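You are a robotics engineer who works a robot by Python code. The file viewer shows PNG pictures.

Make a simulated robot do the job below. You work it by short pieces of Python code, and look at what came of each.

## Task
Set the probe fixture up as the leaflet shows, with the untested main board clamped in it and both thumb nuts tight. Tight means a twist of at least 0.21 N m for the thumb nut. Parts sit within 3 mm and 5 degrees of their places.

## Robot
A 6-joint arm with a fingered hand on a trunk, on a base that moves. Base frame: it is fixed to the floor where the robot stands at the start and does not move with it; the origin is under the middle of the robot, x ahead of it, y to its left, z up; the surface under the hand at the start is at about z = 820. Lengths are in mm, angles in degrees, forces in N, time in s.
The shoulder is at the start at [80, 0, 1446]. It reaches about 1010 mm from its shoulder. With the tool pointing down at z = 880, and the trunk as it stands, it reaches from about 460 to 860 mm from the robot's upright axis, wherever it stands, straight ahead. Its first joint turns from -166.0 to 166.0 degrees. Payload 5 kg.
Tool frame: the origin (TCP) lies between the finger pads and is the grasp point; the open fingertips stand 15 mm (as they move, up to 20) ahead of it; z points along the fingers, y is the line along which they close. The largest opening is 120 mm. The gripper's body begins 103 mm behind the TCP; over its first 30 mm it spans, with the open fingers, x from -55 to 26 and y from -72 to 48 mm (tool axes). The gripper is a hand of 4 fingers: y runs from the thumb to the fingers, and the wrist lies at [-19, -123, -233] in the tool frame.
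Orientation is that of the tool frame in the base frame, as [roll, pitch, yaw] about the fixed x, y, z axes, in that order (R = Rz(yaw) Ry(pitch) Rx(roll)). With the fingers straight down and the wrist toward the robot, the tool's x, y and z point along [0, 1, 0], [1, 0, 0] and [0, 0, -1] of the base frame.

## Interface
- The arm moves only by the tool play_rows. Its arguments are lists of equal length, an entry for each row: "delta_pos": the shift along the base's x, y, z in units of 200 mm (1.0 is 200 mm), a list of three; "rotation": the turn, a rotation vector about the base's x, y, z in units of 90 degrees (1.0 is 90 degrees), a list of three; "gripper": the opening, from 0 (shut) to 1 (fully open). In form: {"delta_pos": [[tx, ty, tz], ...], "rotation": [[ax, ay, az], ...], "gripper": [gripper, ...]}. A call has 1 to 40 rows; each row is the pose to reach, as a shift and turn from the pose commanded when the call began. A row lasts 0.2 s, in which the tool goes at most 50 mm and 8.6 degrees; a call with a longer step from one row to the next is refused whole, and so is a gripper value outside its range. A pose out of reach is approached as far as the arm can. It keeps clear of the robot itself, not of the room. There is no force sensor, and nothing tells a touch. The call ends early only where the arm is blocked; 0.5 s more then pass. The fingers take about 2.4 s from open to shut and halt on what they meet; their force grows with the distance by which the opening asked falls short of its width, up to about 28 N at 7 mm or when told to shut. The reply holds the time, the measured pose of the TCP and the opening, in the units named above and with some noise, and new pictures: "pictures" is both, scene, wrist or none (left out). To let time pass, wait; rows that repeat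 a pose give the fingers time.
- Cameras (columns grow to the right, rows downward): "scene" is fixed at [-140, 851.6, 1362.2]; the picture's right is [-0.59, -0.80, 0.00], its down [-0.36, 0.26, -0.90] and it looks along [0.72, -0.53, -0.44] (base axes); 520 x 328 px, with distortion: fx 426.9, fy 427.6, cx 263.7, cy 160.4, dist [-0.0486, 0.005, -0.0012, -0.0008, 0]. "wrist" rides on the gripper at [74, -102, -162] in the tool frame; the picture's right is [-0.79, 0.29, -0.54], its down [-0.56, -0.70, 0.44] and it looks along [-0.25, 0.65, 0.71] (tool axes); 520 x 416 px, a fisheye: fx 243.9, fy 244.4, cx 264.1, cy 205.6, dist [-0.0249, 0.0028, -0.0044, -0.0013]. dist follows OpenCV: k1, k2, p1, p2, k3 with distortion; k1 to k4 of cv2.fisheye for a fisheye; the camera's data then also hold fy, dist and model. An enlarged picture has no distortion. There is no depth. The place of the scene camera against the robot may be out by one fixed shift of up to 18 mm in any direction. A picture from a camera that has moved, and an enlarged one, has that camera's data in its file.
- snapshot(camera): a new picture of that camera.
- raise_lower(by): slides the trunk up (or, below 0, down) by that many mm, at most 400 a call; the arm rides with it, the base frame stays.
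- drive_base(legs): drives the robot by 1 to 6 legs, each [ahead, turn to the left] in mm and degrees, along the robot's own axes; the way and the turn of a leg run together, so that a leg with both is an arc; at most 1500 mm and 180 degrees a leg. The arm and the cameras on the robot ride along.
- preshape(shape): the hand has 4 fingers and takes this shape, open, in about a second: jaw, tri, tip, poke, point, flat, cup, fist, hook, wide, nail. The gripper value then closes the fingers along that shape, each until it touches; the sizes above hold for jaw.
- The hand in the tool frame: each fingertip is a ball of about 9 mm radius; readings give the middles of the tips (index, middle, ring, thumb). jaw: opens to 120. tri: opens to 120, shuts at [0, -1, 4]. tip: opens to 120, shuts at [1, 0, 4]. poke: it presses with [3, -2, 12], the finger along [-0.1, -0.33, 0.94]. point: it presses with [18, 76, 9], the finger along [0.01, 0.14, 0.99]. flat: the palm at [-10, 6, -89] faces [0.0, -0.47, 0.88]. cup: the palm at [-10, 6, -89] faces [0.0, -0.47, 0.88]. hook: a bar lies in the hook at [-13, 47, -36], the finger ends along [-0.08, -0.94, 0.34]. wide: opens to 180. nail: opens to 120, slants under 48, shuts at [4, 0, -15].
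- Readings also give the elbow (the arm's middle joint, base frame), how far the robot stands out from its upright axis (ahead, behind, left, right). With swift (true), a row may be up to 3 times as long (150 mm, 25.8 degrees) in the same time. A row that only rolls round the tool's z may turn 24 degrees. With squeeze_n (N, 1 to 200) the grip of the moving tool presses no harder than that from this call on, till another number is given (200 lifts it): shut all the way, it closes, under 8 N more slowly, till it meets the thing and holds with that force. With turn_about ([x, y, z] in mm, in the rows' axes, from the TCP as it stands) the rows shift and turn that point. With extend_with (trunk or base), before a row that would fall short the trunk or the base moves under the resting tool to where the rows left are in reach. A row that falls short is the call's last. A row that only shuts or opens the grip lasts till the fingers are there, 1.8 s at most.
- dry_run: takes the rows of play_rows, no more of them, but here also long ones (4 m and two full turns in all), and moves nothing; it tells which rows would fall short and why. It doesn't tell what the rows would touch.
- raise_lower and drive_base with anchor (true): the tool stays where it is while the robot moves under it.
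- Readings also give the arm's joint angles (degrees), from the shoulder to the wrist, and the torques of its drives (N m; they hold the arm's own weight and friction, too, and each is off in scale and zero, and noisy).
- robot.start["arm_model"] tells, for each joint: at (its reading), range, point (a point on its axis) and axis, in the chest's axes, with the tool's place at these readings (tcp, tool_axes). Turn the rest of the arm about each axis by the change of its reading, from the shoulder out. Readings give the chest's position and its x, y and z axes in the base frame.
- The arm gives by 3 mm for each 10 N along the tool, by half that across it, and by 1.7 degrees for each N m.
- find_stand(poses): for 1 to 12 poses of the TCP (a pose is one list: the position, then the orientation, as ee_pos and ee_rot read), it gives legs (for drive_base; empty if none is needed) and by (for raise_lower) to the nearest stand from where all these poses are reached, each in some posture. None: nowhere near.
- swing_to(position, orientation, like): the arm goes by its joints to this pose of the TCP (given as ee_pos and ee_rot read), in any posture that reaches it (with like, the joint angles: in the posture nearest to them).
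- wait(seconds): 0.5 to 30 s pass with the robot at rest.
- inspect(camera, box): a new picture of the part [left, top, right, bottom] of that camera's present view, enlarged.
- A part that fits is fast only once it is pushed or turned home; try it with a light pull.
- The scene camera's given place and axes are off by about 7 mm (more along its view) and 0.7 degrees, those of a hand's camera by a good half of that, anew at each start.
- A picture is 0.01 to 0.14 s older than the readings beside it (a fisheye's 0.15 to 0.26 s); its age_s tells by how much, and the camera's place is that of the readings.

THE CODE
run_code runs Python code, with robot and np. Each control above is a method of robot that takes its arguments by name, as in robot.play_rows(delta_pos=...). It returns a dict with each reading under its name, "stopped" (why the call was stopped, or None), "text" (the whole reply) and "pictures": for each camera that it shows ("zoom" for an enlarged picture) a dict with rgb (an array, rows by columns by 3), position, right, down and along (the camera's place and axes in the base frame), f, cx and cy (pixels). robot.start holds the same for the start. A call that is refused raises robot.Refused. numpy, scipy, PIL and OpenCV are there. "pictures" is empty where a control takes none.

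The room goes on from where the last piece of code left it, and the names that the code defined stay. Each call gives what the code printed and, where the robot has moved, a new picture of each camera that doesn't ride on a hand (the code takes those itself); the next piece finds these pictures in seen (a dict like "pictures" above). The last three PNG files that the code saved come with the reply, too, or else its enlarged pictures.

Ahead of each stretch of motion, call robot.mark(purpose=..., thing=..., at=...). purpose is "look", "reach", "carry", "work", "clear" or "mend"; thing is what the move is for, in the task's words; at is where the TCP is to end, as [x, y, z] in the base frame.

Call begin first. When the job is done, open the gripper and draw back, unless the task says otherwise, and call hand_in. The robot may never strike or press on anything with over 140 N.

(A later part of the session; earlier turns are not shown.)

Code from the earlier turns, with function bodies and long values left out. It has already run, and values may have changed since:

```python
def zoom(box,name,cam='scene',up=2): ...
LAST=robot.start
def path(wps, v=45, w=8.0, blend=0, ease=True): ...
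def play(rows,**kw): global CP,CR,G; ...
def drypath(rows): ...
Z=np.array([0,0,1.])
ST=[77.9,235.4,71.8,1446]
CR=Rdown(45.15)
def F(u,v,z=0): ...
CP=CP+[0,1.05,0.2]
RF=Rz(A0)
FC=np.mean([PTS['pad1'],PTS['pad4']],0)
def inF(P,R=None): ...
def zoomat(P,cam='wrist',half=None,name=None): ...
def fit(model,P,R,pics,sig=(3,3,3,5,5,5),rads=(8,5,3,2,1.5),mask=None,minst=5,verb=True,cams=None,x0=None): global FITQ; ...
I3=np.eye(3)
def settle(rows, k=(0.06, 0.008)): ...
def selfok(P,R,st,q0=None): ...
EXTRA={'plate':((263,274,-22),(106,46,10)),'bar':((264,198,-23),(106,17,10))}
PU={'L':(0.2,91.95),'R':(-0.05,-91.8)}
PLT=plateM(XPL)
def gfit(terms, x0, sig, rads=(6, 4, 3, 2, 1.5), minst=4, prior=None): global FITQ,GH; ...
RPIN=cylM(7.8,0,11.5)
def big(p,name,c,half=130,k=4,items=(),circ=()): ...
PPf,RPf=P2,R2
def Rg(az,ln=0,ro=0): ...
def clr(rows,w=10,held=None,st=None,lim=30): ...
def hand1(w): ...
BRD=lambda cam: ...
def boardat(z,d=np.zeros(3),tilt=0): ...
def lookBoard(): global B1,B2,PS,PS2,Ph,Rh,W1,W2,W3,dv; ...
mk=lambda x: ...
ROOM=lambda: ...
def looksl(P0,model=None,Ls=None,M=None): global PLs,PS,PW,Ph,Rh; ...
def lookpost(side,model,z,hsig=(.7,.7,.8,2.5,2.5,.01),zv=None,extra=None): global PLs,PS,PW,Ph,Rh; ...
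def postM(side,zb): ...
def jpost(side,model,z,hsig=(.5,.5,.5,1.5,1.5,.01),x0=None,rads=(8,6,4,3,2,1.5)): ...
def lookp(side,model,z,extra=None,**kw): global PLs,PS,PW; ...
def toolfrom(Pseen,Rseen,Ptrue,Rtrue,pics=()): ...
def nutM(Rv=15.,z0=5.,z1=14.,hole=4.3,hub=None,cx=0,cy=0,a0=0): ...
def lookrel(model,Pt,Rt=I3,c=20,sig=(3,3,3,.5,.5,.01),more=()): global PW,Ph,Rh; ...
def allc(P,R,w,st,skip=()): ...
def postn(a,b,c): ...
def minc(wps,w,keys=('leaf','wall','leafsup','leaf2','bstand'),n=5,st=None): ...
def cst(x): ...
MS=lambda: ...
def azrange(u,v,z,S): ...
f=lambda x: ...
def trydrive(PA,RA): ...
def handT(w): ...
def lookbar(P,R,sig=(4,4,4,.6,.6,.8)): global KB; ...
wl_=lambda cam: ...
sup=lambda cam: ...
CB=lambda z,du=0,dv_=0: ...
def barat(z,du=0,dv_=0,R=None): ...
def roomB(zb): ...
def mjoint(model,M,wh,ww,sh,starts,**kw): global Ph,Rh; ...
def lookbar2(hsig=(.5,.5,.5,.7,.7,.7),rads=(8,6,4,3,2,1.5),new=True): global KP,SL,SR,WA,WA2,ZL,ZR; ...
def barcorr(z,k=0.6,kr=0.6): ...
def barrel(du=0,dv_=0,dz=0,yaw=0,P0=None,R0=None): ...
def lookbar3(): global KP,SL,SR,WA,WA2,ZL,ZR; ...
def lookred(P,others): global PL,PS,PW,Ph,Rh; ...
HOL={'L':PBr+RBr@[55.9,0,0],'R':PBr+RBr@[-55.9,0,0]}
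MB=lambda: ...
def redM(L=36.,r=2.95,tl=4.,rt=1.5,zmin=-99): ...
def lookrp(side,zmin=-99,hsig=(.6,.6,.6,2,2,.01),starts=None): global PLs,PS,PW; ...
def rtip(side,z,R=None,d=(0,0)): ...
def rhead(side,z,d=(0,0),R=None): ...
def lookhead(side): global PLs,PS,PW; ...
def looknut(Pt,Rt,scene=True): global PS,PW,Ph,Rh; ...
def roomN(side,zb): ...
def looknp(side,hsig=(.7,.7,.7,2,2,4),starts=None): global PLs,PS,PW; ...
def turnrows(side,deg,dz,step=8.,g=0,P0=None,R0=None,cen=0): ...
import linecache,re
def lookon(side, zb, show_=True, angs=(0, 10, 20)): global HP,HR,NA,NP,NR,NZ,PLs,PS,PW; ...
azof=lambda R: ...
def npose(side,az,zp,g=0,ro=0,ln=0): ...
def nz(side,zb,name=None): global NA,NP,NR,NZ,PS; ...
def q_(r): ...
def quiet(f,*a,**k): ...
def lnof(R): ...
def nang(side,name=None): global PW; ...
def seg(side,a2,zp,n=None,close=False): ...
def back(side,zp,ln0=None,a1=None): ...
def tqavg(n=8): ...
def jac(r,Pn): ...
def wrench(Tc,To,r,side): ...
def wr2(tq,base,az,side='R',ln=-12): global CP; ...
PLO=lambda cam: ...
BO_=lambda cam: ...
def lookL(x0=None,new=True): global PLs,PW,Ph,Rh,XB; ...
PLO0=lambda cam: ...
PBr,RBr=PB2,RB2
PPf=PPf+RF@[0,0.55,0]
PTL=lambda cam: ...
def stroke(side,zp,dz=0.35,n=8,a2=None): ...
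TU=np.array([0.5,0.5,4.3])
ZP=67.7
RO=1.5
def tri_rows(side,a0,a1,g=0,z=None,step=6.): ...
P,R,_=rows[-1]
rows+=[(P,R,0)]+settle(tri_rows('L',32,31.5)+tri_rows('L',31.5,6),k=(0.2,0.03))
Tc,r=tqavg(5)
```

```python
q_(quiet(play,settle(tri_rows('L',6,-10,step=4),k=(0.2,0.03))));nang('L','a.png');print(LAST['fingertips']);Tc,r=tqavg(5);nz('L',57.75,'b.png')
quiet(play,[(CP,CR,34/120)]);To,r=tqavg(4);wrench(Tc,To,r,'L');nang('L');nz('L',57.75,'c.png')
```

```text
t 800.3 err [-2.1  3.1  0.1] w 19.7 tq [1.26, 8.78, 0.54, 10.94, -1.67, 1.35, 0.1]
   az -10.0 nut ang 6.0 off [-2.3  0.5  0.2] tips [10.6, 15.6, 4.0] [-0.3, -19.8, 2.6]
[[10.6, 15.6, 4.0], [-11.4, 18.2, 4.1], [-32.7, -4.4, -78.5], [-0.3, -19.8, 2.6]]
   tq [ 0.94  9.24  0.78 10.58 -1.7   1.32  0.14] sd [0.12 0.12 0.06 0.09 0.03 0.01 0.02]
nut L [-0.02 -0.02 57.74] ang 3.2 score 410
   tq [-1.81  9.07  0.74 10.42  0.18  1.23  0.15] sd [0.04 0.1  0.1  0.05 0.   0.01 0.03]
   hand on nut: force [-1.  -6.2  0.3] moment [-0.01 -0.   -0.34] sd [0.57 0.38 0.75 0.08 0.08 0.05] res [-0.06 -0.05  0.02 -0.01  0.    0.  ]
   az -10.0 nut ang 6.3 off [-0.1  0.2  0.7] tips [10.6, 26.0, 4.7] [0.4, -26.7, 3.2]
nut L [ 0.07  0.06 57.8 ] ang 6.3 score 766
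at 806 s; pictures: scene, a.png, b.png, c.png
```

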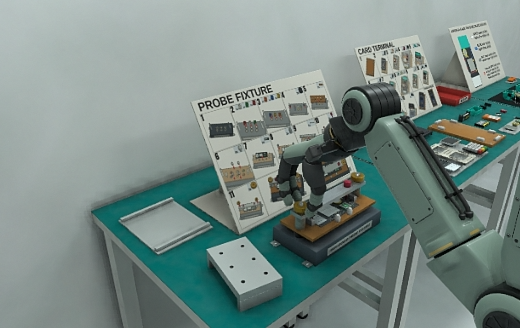

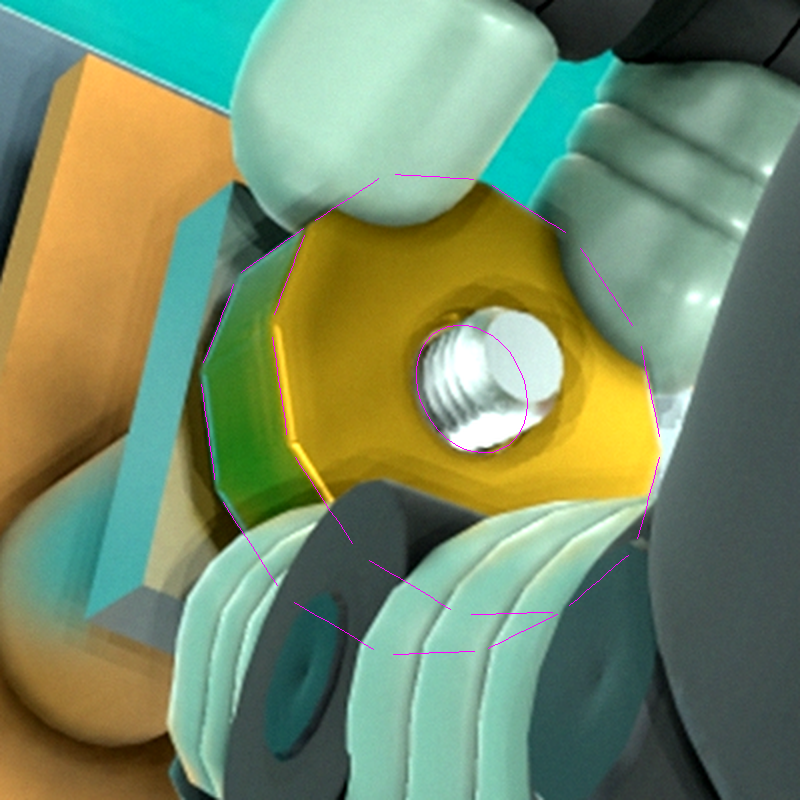

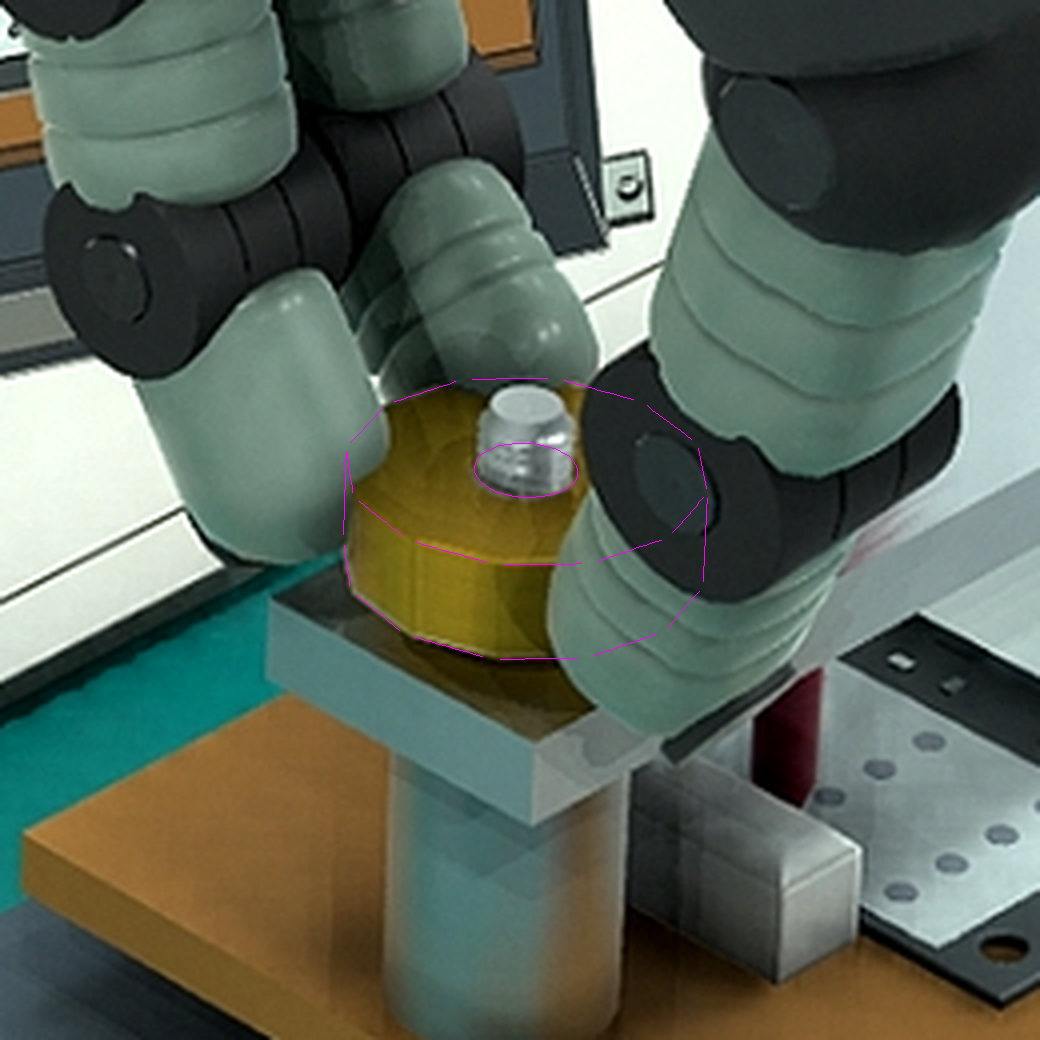

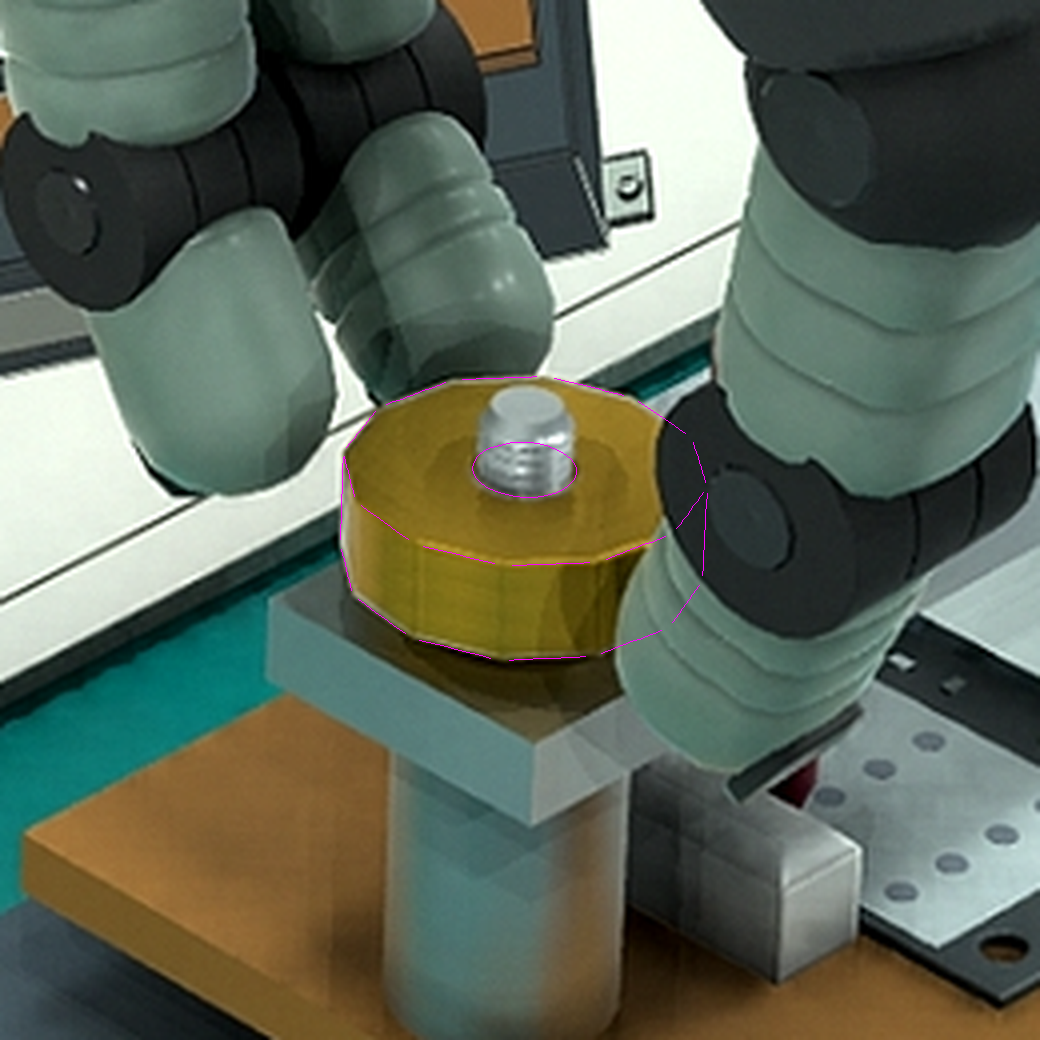

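```python
nr=EXTRA.pop('nutR');pe=lambda z,g=38:npose('R',16,z,g/120,ro=RO,ln=0)
rows=settle(path([(CP+26*Z,CR,38/120,14),(F(0,60,104)-Rg(-6)@TU,Rg(-6),40/120,35),(F(0,-65,104)-Rg(12)@TU,Rg(12),40/120,40),pe(93)+(26,),pe(70.5)+(11,)],blend=0.5))
o=clr(rows,w=34,lim=20);t=drypath(rows);print(len(rows),t);assert 'every row' in t
print([(RF.T@(P+R@TU-FC)).round().tolist() for P,R,g in rows])
robot.mark(purpose='reach',thing='first thumb nut: three-finger grip to tighten it',at=[float(x) for x in pe(ZP)[0]])
play(rows);nang('R','a.png');nz('R',57.9,'b.png')
```

```text
{'postL': (12.0, 0, 15), 'postR': (13.9, 9, 15), 'slvL': (16.7, 0, 15), 'slvR': (17.2, 12, 15), 'barF': (6.4, 0, 30), 'redR': (12.1, 12, 0), 'redL': (10.6, 0, 30)}
13 every row is in reach
[[0.0, 92.0, 74.0], [0.0, 92.0, 86.0], [0.0, 78.0, 98.0], [0.0, 46.0, 104.0], [0.0, 9.0, 104.0], [0.0, -28.0, 104.0], [-0.0, -62.0, 103.0], [-0.0, -85.0, 95.0], [-0.0, -92.0, 85.0], [-0.0, -92.0, 75.0], [-0.0, -92.0, 71.0], [-0.0, -92.0, 71.0], [-0.0, -92.0, 70.0]]
t 809.1 stop None pos [422.9, 172.8, 931.5] err [-1.44  0.26  1.92] rerr [ 0.93 -0.17  0.15] w 39.5
  q [110.3, 8.7, 0.0, 116.8, 35.9, -103.6, -48.1] tq [-1.81, 16.17, 0.67, 10.07, 1.05, 0.73, 0.16] chest [-15.3, 295.3, 1390.7] tips [[11.4, 28.4, 5.1], [-10.9, 27.7, 5.0], [-32.7, -8.7, -65.5], [0.3, -30.4, 3.9]]
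   az 16.0 nut ang 2.9 off [ 0.  -0.6  0.8] tips [11.4, 28.4, 5.1] [0.3, -30.4, 3.9]
nut R [-0.05 -0.04 57.91] ang 4.6 score 967
at 809 s; pictures: scene, a.png, b.png
```

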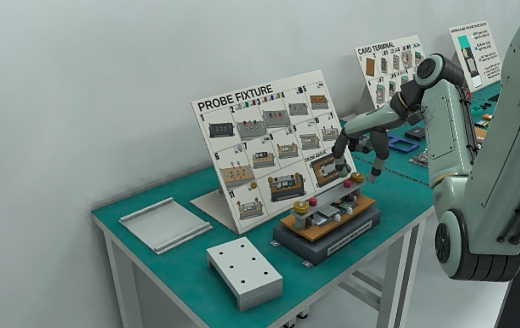

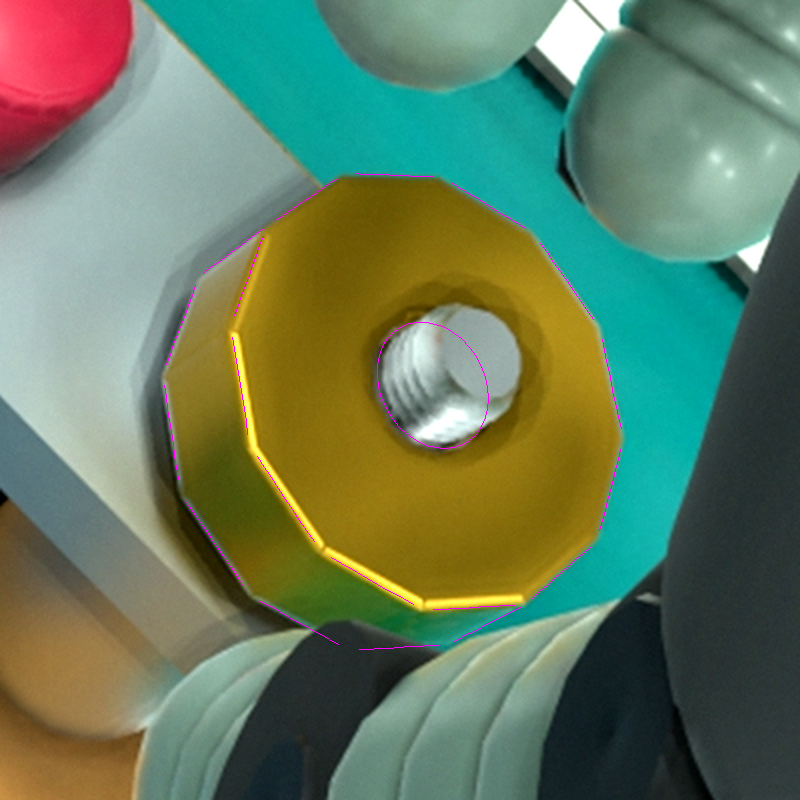

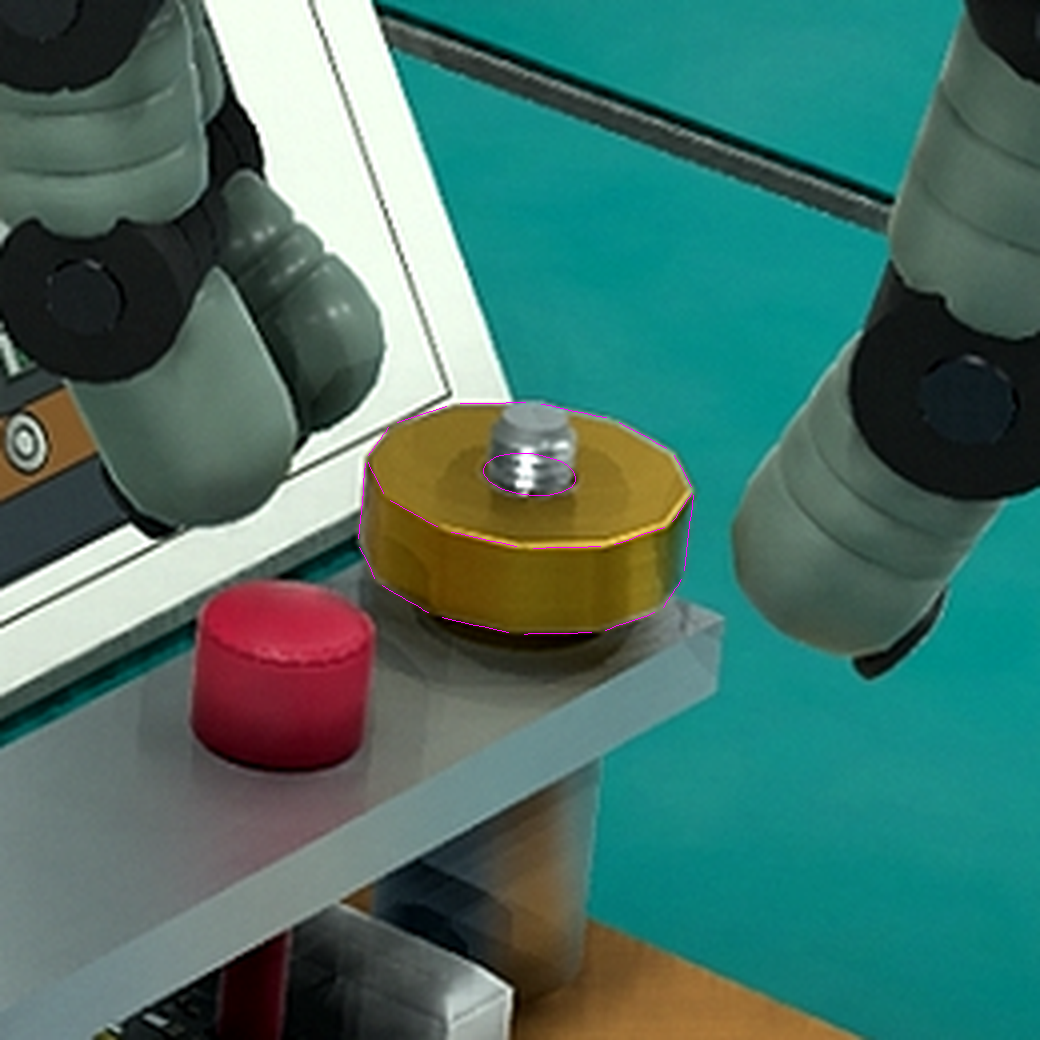

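```python
ZP=67.6;P,R,_=pe(ZP)
rows=[(P+0.6*Z,R,35/120),(P,R,33/120),(P,R,0)]+settle(tri_rows('R',16,15.5)+tri_rows('R',15.5,-22,step=5.4),k=(0.2,0.03))
robot.mark(purpose='work',thing='first thumb nut: tighten it',at=[float(x) for x in rows[-1][0]])
q_(quiet(play,rows,squeeze_n=24));nang('R','a.png');print(LAST['fingertips']);Tc,r=tqavg(4);nz('R',57.9,'b.png')
wrench(Tc,np.array([-1.77,13.4,0.7,10.3,0.05,1.25,0.14]),r,'R')
```

```text
t 812.8 err [-3.1 -0.1 -0.1] w 21.4 tq [-4.01, 13.84, 0.8, 10.07, 1.8, 1.27, 0.62]
   az -22.0 nut ang 26.2 off [1.  1.1 0.2] tips [11.0, 19.6, 4.3] [-3.8, -18.6, 2.5]
[[11.0, 19.6, 4.3], [-12.1, 17.4, 3.3], [-33.4, -5.4, -78.0], [-3.8, -18.6, 2.5]]
   tq [-4.88 13.5   0.7  10.35  2.41  1.2   0.75] sd [0.4  0.26 0.1  0.05 0.16 0.02 0.05]
nut R [-0.   -0.   57.88] ang 25.7 score 601
   hand on nut: force [4.6 7.3 1. ] moment [ 0.09 -0.04 -0.19] sd [0.56 0.38 0.72 0.08 0.08 0.05] res [ 0.62  0.2  -0.27  0.11 -0.01  0.  ]
at 815 s; pictures: scene, a.png, b.png
```

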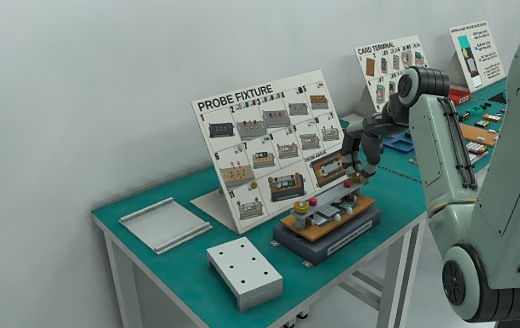

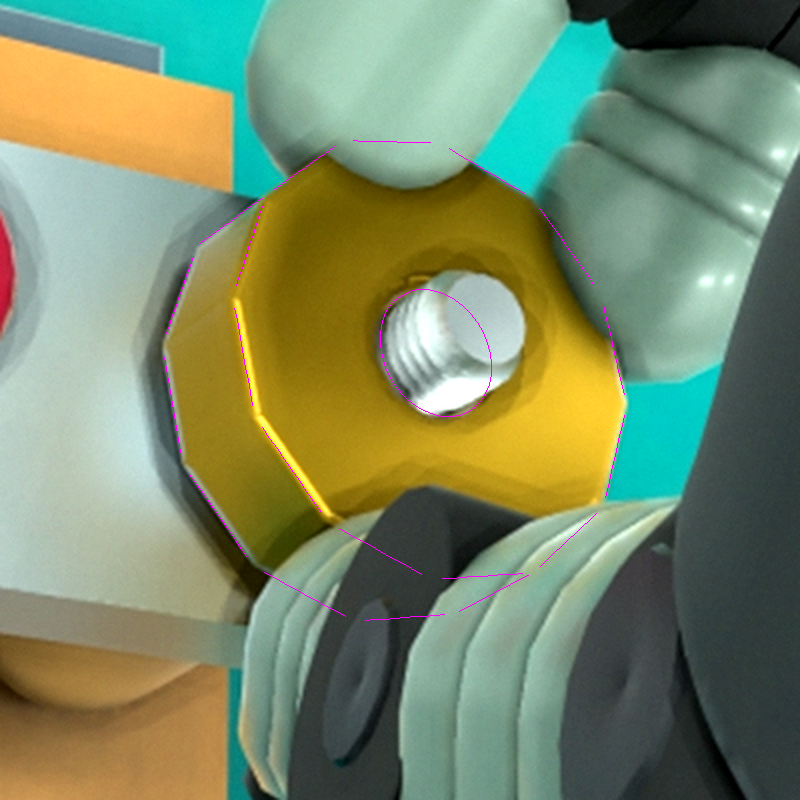

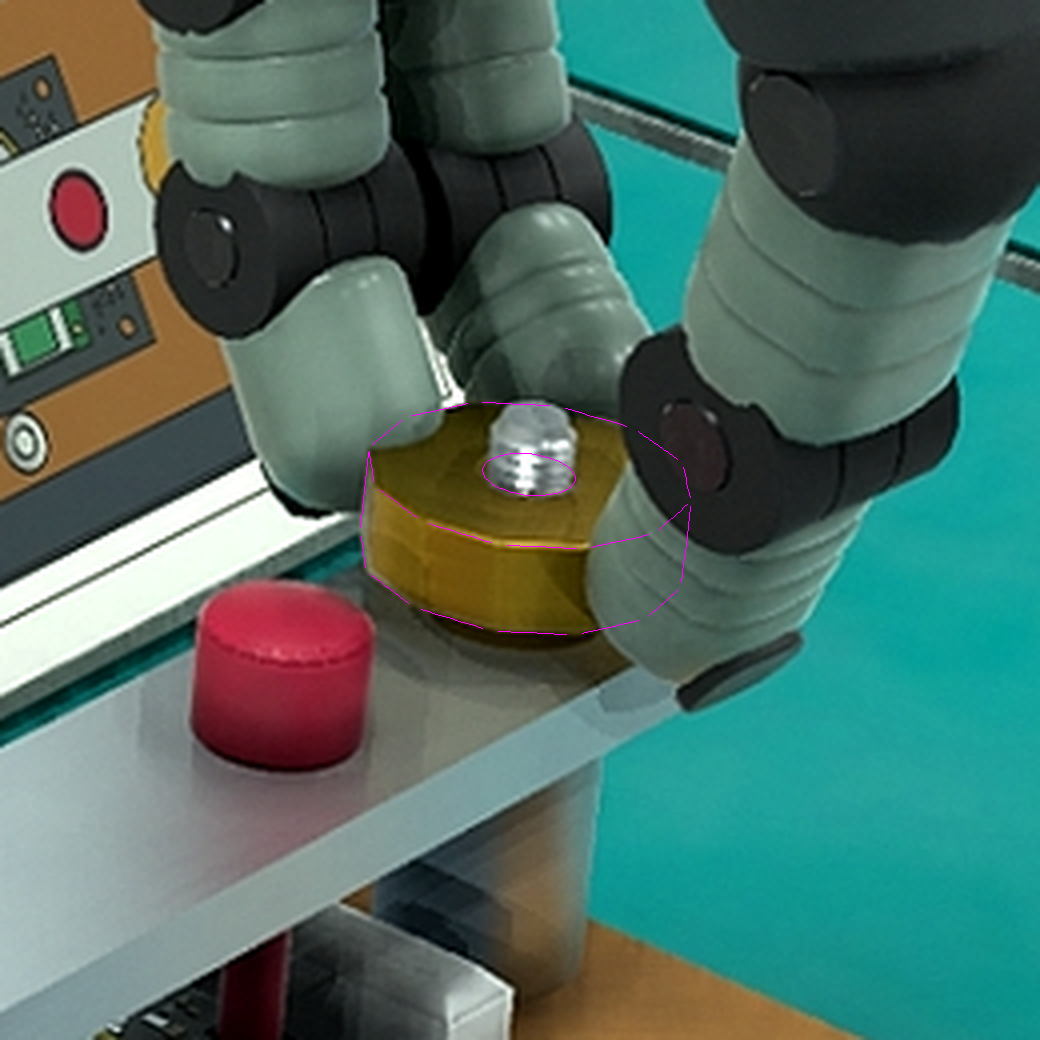

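```python
rows=[(P+RF@np.array([-0.9,-1.4,0])*min(1,(i+1)/2),R,g) for i,(P,R,g) in enumerate(tri_rows('R',-22,-42,step=4))]
q_(quiet(play,settle(rows,k=(0.2,0.03))));nang('R','a.png');print(LAST['fingertips']);Tc,r=tqavg(3);Tc,r=tqavg(5);nang('R','b.png');print(r['fingertips'])
wrench(Tc,np.array([-1.8,13.9,0.7,10.3,-0.45,1.15,0.14]),r,'R')
```

```text
t 816.4 err [-4.7 -0.   1.1] w 21.2 tq [-5.03, 15.59, 0.78, 10.52, 1.81, 2.47, 0.91]
   az -42.0 nut ang 10.4 off [2.5 1.4 0.3] tips [10.8, 20.4, 4.4] [-0.8, -18.7, 3.3]
[[10.8, 20.4, 4.4], [-12.7, 14.0, 2.4], [-33.4, -5.4, -78.0], [-0.8, -18.7, 3.3]]
   tq [-5.08 15.6   0.77 10.79  1.91  2.39  0.93] sd [0.02 0.16 0.05 0.1  0.02 0.02 0.02]
   tq [-5.26 15.48  0.79 10.69  2.02  2.37  0.94] sd [0.11 0.14 0.14 0.13 0.03 0.03 0.01]
   az -42.0 nut ang 11.5 off [2.3 1.2 0.3] tips [10.8, 20.4, 4.4] [-0.8, -18.7, 3.3]
[[10.8, 20.4, 4.4], [-12.3, 15.2, 2.4], [-33.4, -5.4, -78.0], [-0.8, -18.7, 3.3]]
   hand on nut: force [ 9.6  5.2 -0.4] moment [ 0.04 -0.08 -0.31] sd [0.54 0.42 0.73 0.08 0.08 0.05] res [ 0.52 -0.82  0.21  0.09  0.04  0.  ]
at 820 s; pictures: scene, a.png, b.png
```

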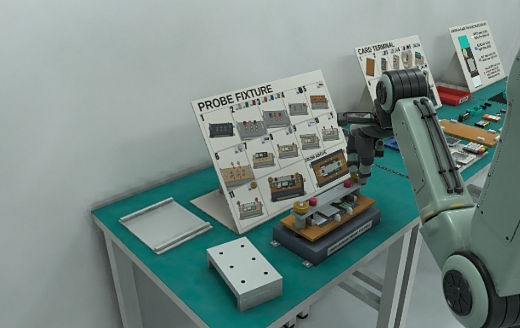

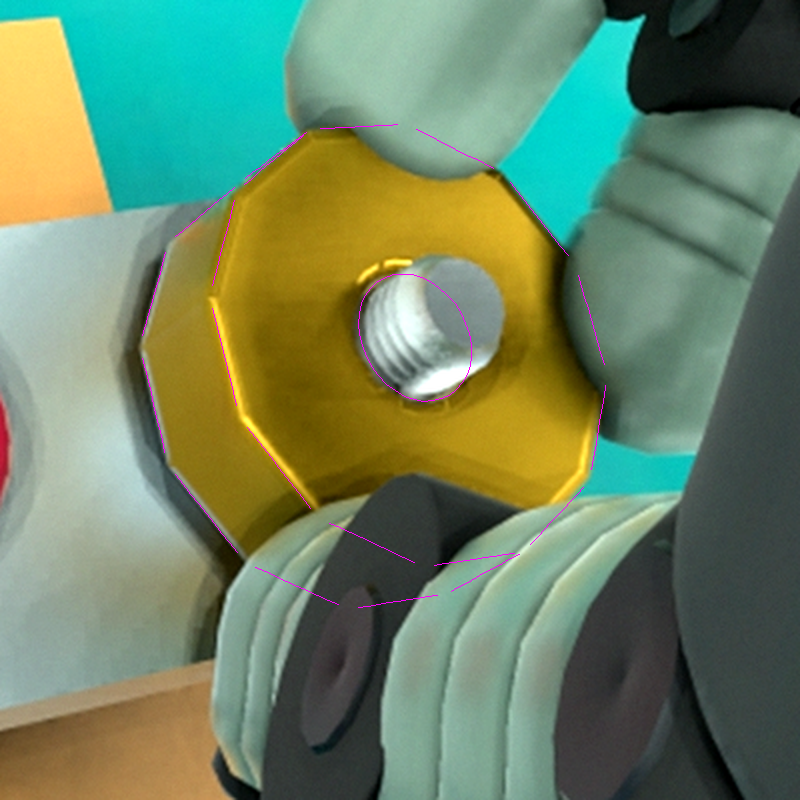

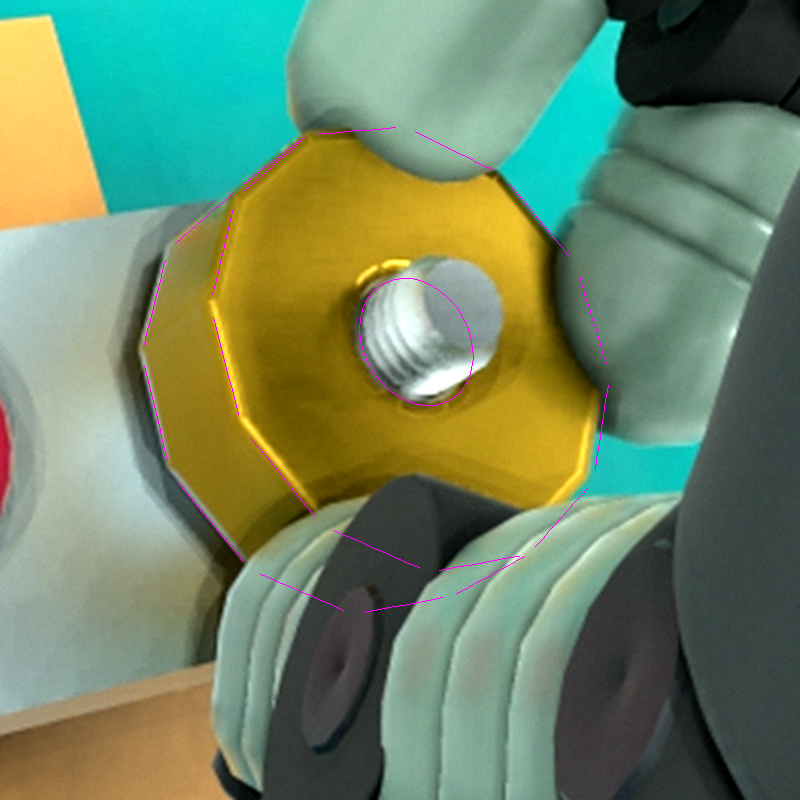

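```python
quiet(play,[(CP,CR,35/120)]);To,r=tqavg(5);wrench(Tc,To,r,'R');nang('R','a.png');print(LAST['fingertips'])
```

```text
tq [-1.81 12.89  0.83 10.45 -0.06  1.23  0.15] sd [0.07 0.09 0.07 0.04 0.02 0.01 0.02]
   hand on nut: force [ 9.   4.6 -0. ] moment [ 0.02 -0.   -0.39] sd [0.54 0.42 0.73 0.08 0.08 0.05] res [ 0.09  0.15 -0.05  0.02 -0.01  0.  ]
   az -42.0 nut ang 12.2 off [-1.4  0.5  0.8] tips [11.4, 27.7, 3.2] [-0.1, -28.3, 2.8]
[[11.4, 27.7, 3.2], [-11.7, 27.1, 5.9], [-33.1, -7.8, -66.1], [-0.1, -28.3, 2.8]]
at 824 s; pictures: scene, a.png
```

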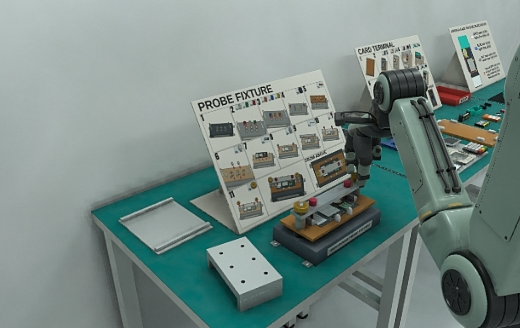

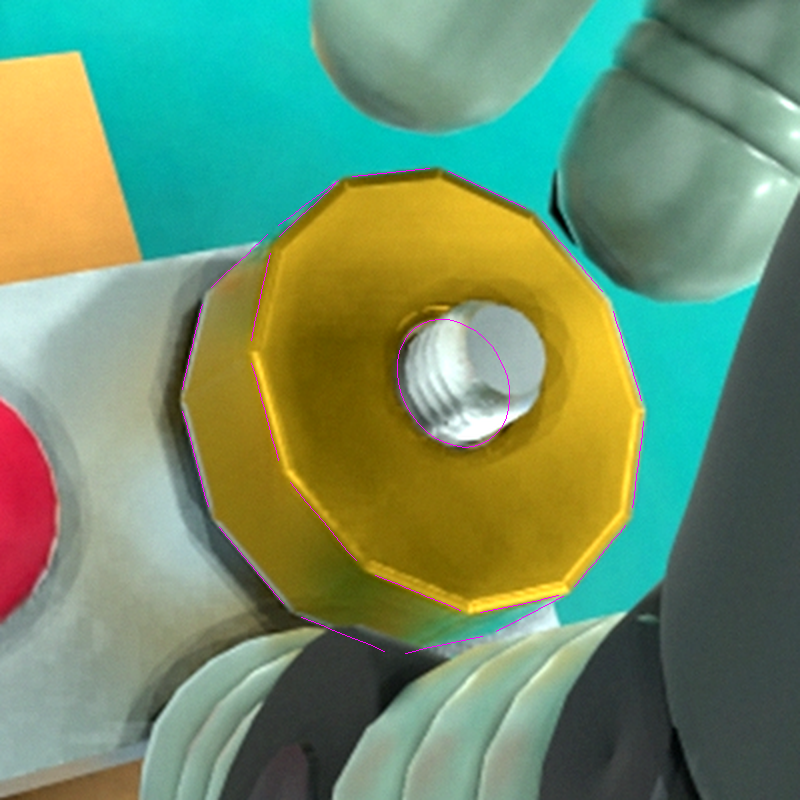

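```python
EXTRA['nutR']=nr;EXTRA['nutL']=([PU['L'][0],PU['L'][1],65.2],[15,15,7])
Re_=Rg(-15,-6);Pe_=F(-55,-135,205)
rows=settle(path([(CP+28*Z,CR,36/120,14),(F(-15,-105,140),Rg(-32,-2),0.7,30),(Pe_,Re_,1.0,35)],blend=0.5))
o=clr(rows,w=35,lim=30);t=drypath(rows);print(len(rows),t,selfok(Pe_,Re_,ST));assert 'every row' in t
robot.mark(purpose='clear',thing='probe fixture',at=[float(x) for x in Pe_])
play(rows)
S=zoom([262,168,392,272],'a.png',up=2)
PW=zoomat([F(a,b,c) for a in(-60,60) for b in(-110,110) for c in(0,75)],name='b.png')
L_=zoom([180,60,375,240],'c.png',up=2)
```

```text
{'postR': (12.7, 0, 15), 'stopR': (29.4, 0, 15), 'slvR': (14.9, 0, 15), 'barF': (3.7, 0, 15), 'redR': (9.5, 0, 15), 'nutR': (-3.5, 0, 15)}
14 would fall short: row 12, 13, 14 (row 12: joint 5 at its end (1 is at the shoulder); short by 12.0 mm and 2.0 degrees; the last pose is in reach with the trunk moved by 50.0 mm; with extend_with the robot looks for a place from which the rows are in reach) IK 0.071 [ 111.   15.    0.  139.   17. -115.  -22.]
Traceback (most recent call last):
  File "code429", line 4, in <module>
    o=clr(rows,w=35,lim=30);t=drypath(rows);print(len(rows),t,selfok(Pe_,Re_,ST));assert 'every row' in t
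                                                                                         ^^^^^^^^^^^^^^^^
AssertionError
at 824 s; pictures: scene
```

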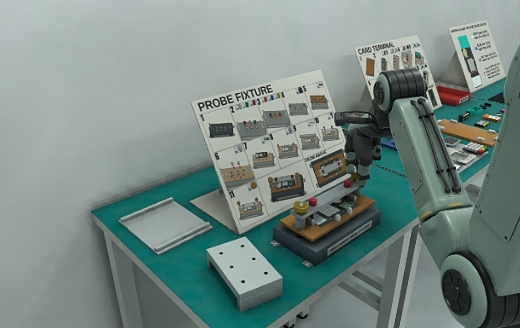

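```python
for az in (-35,-20,-5):
  for ro in (-15,15):
    for p in ((-40,-150,195),(-20,-170,200)):
        R=Rg(az,-3,ro);P=F(*p);c,q=allc(P,R,120,ST);print(az,ro,p,q.round(),min(c.items(),key=lambda x:x[1]),selfok(P,R,ST)[:3])
```

```text
-35 -15 (-40, -150, 195) [ 104.   23.    0.  127.    0. -128.   -8.] ('nutR', 114.77883976274136) IK 
-35 -15 (-20, -170, 200) [ 105.   27.    0.  122.    0. -126.   -8.] ('nutR', 133.20401722654992) IK 
-35 15 (-40, -150, 195) [107.   2.   0. 143.   5. -94.  -8.] ('table', 91.54032857132643) ok 
-35 15 (-20, -170, 200) [107.   6.   0. 139.   5. -94.  -8.] ('table', 96.49181020043318) ok 
-20 -15 (-40, -150, 195) [ 106.   24.    0.  126.    8. -128.  -19.] ('nutR', 106.30236820596473) IK 
-20 -15 (-20, -170, 200) [ 107.   27.    0.  121.    8. -126.  -19.] ('nutR', 124.296256744468) IK 
-20 15 (-40, -150, 195) [116.   5.   0. 140.  24. -96. -21.] ('table', 94.11148825342889) ok 
-20 15 (-20, -170, 200) [115.   9.   0. 136.  23. -96. -20.] ('table', 99.93127157922834) ok 
-5 -15 (-40, -150, 195) [ 108.   25.    0.  124.   16. -129.  -30.] ('postR', 98.11350962281571) IK 
-5 -15 (-20, -170, 200) [ 108.   28.    0.  119.   15. -127.  -30.] ('nutR', 115.53357341907659) IK 
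-5 15 (-40, -150, 195) [ 122.    9.    0.  135.   39. -102.  -32.] ('table', 99.9999378437085) row
-5 15 (-20, -170, 200) [ 121.   12.    0.  131.   38. -101.  -32.] ('table', 107.18428407146143) ok
at 824 s; pictures: scene
```

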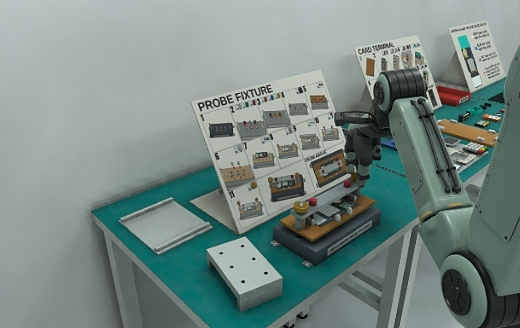

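```python
Re_=Rg(-25,-3,10);Pe_=F(-25,-170,200)
rows=settle(path([(CP+28*Z,CR,37/120,14),(F(-8,-115,140),Rg(-35,-1,5),0.7,30),(Pe_,Re_,1.0,35)],blend=0.5))
o=clr(rows,w=35,lim=30);t=drypath(rows);print(len(rows),t,selfok(Pe_,Re_,ST));assert 'every row' in t
robot.mark(purpose='clear',thing='probe fixture',at=[float(x) for x in Pe_])
play(rows)
S=zoom([262,168,392,272],'a.png',up=2)
PW=zoomat([F(a,b,c) for a in(-60,60) for b in(-110,110) for c in(0,75)],name='b.png')
L_=zoom([180,60,375,240],'c.png',up=2)
```

```text
{'postR': (12.7, 0, 15), 'stopR': (29.3, 0, 15), 'slvR': (14.9, 0, 15), 'barF': (3.7, 0, 15), 'redR': (9.5, 0, 15), 'nutR': (-3.5, 0, 15)}
14 every row is in reach ok [ 112.   11.    0.  136.   16. -102.  -16.]
t 827.7 stop None pos [406.4, 92.7, 1056.1] err [-1.46 -0.2   1.31] rerr [ 0.52 -0.49  0.29] w 114.3
  q [113.0, 11.2, 0.0, 136.5, 17.1, -102.3, -15.5] tq [-1.89, 15.95, 0.86, 8.51, 0.41, 1.42, 0.19] chest [-16.0, 295.1, 1389.4] tips [[10.7, 67.3, 4.9], [-11.1, 67.3, 4.4], [-33.1, -7.8, -66.1], [0.4, -68.0, 3.3]]
at 828 s; pictures: scene, a.png, b.png, c.png
```

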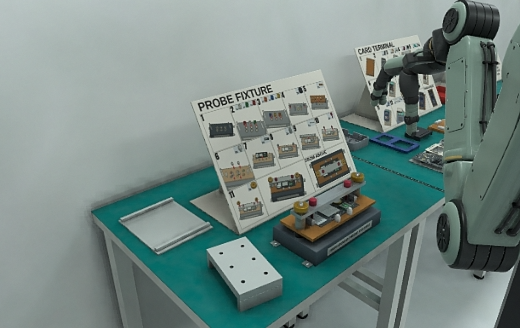

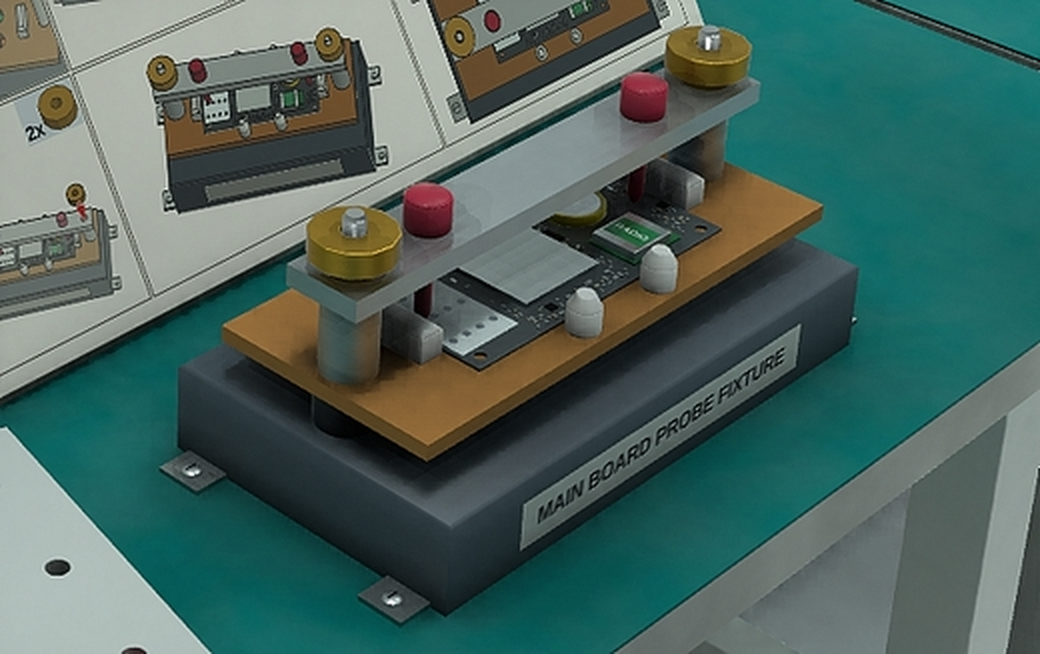

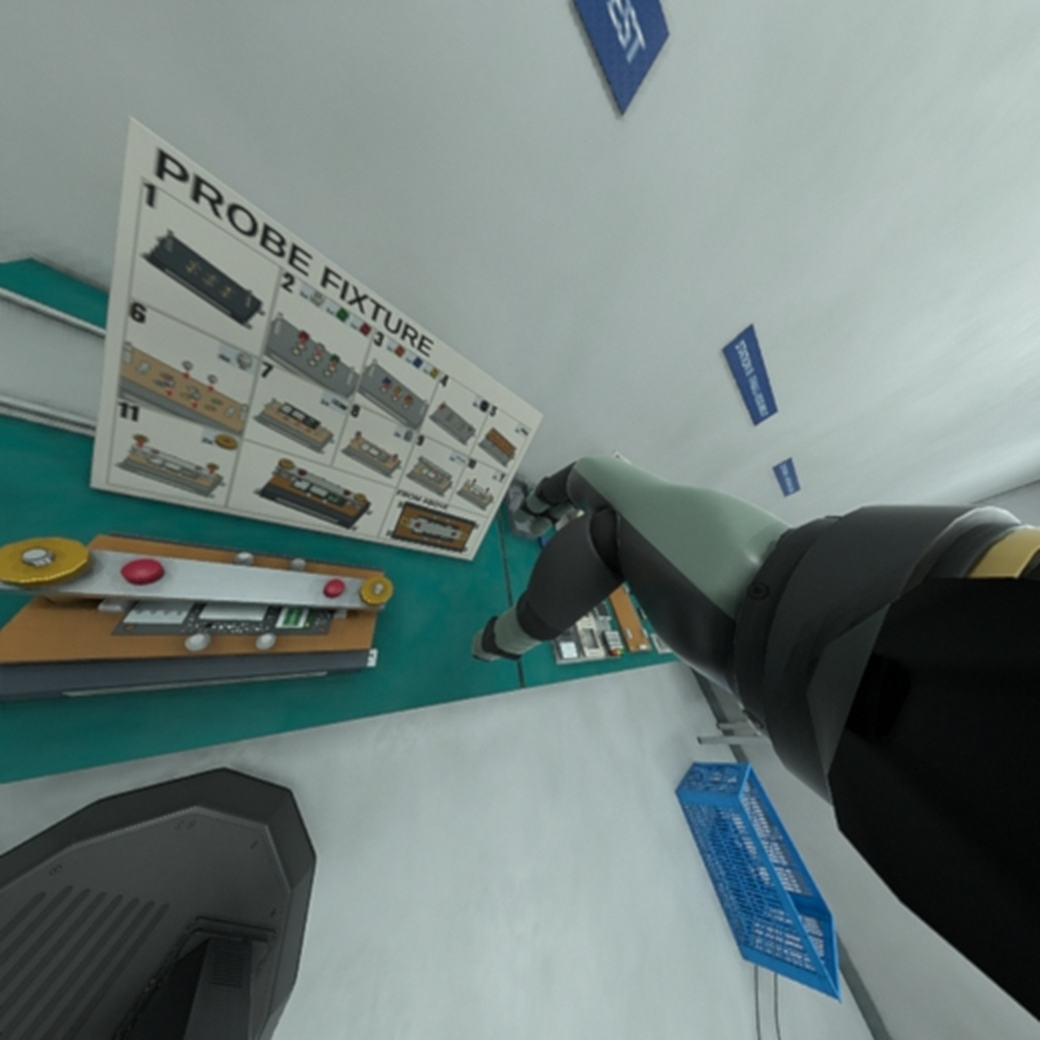

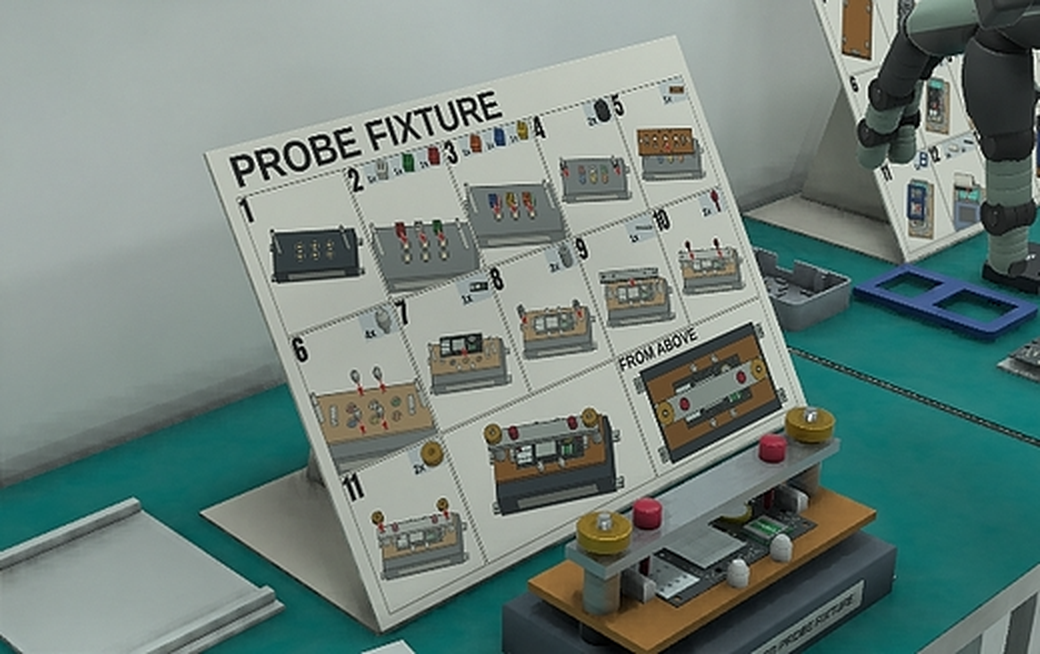

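```python
nz('L',57.8);nz('R',57.9)
SS=[zoomat([F(0,90,45)],'scene'),zoomat([F(0,0,40)],'scene'),zoomat([F(0,-90,45)],'scene')]
P_,R_=fit(BO_,PBr,RBr,SS,sig=(1,1,.5,.2,.2,.5),rads=(6,4,3,2,1.5),minst=3,verb=False);print('bar',inF(P_,R_),FITQ)
PLO1=lambda cam:[L for L in PLT(cam) if abs(L.mean(0)[1])>43 or abs(L.mean(0)[0])>102]
P2_,R2_=fit(PLO1,PPf,RPf,SS,sig=(1,1,.5,.2,.2,.5),rads=(6,4,3,2,1.5),minst=3,verb=False);print('plate',inF(P2_,R2_),FITQ)
for k,p in (('L',SS[0]),('R',SS[2])):
    P3_,R3_=fit(RPIN,HOL[k],I3,[p],sig=(.7,.7,.7,.5,.5,.01),rads=(5,3,2,1.5),minst=3,verb=False);print('red',k,inF(P3_))
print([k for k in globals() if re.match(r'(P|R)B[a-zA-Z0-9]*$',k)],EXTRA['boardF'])
big(SS[0],'a.png',F(0,80,40),250,2);big(SS[1],'b.png',F(0,0,35),250,2);big(SS[2],'c.png',F(0,-80,40),250,2)
```

```text
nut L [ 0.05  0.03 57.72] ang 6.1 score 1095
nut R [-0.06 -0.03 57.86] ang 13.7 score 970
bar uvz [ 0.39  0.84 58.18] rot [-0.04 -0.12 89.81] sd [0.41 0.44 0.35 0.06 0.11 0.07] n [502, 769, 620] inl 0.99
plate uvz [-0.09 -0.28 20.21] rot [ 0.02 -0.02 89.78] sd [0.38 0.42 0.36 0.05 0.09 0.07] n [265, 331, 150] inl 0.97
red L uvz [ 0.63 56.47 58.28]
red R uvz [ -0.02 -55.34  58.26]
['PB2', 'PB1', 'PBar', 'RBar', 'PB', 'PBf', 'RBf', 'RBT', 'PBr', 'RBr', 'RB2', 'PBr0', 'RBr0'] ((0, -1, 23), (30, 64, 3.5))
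at 828 s; pictures: a.png, b.png, c.png
```

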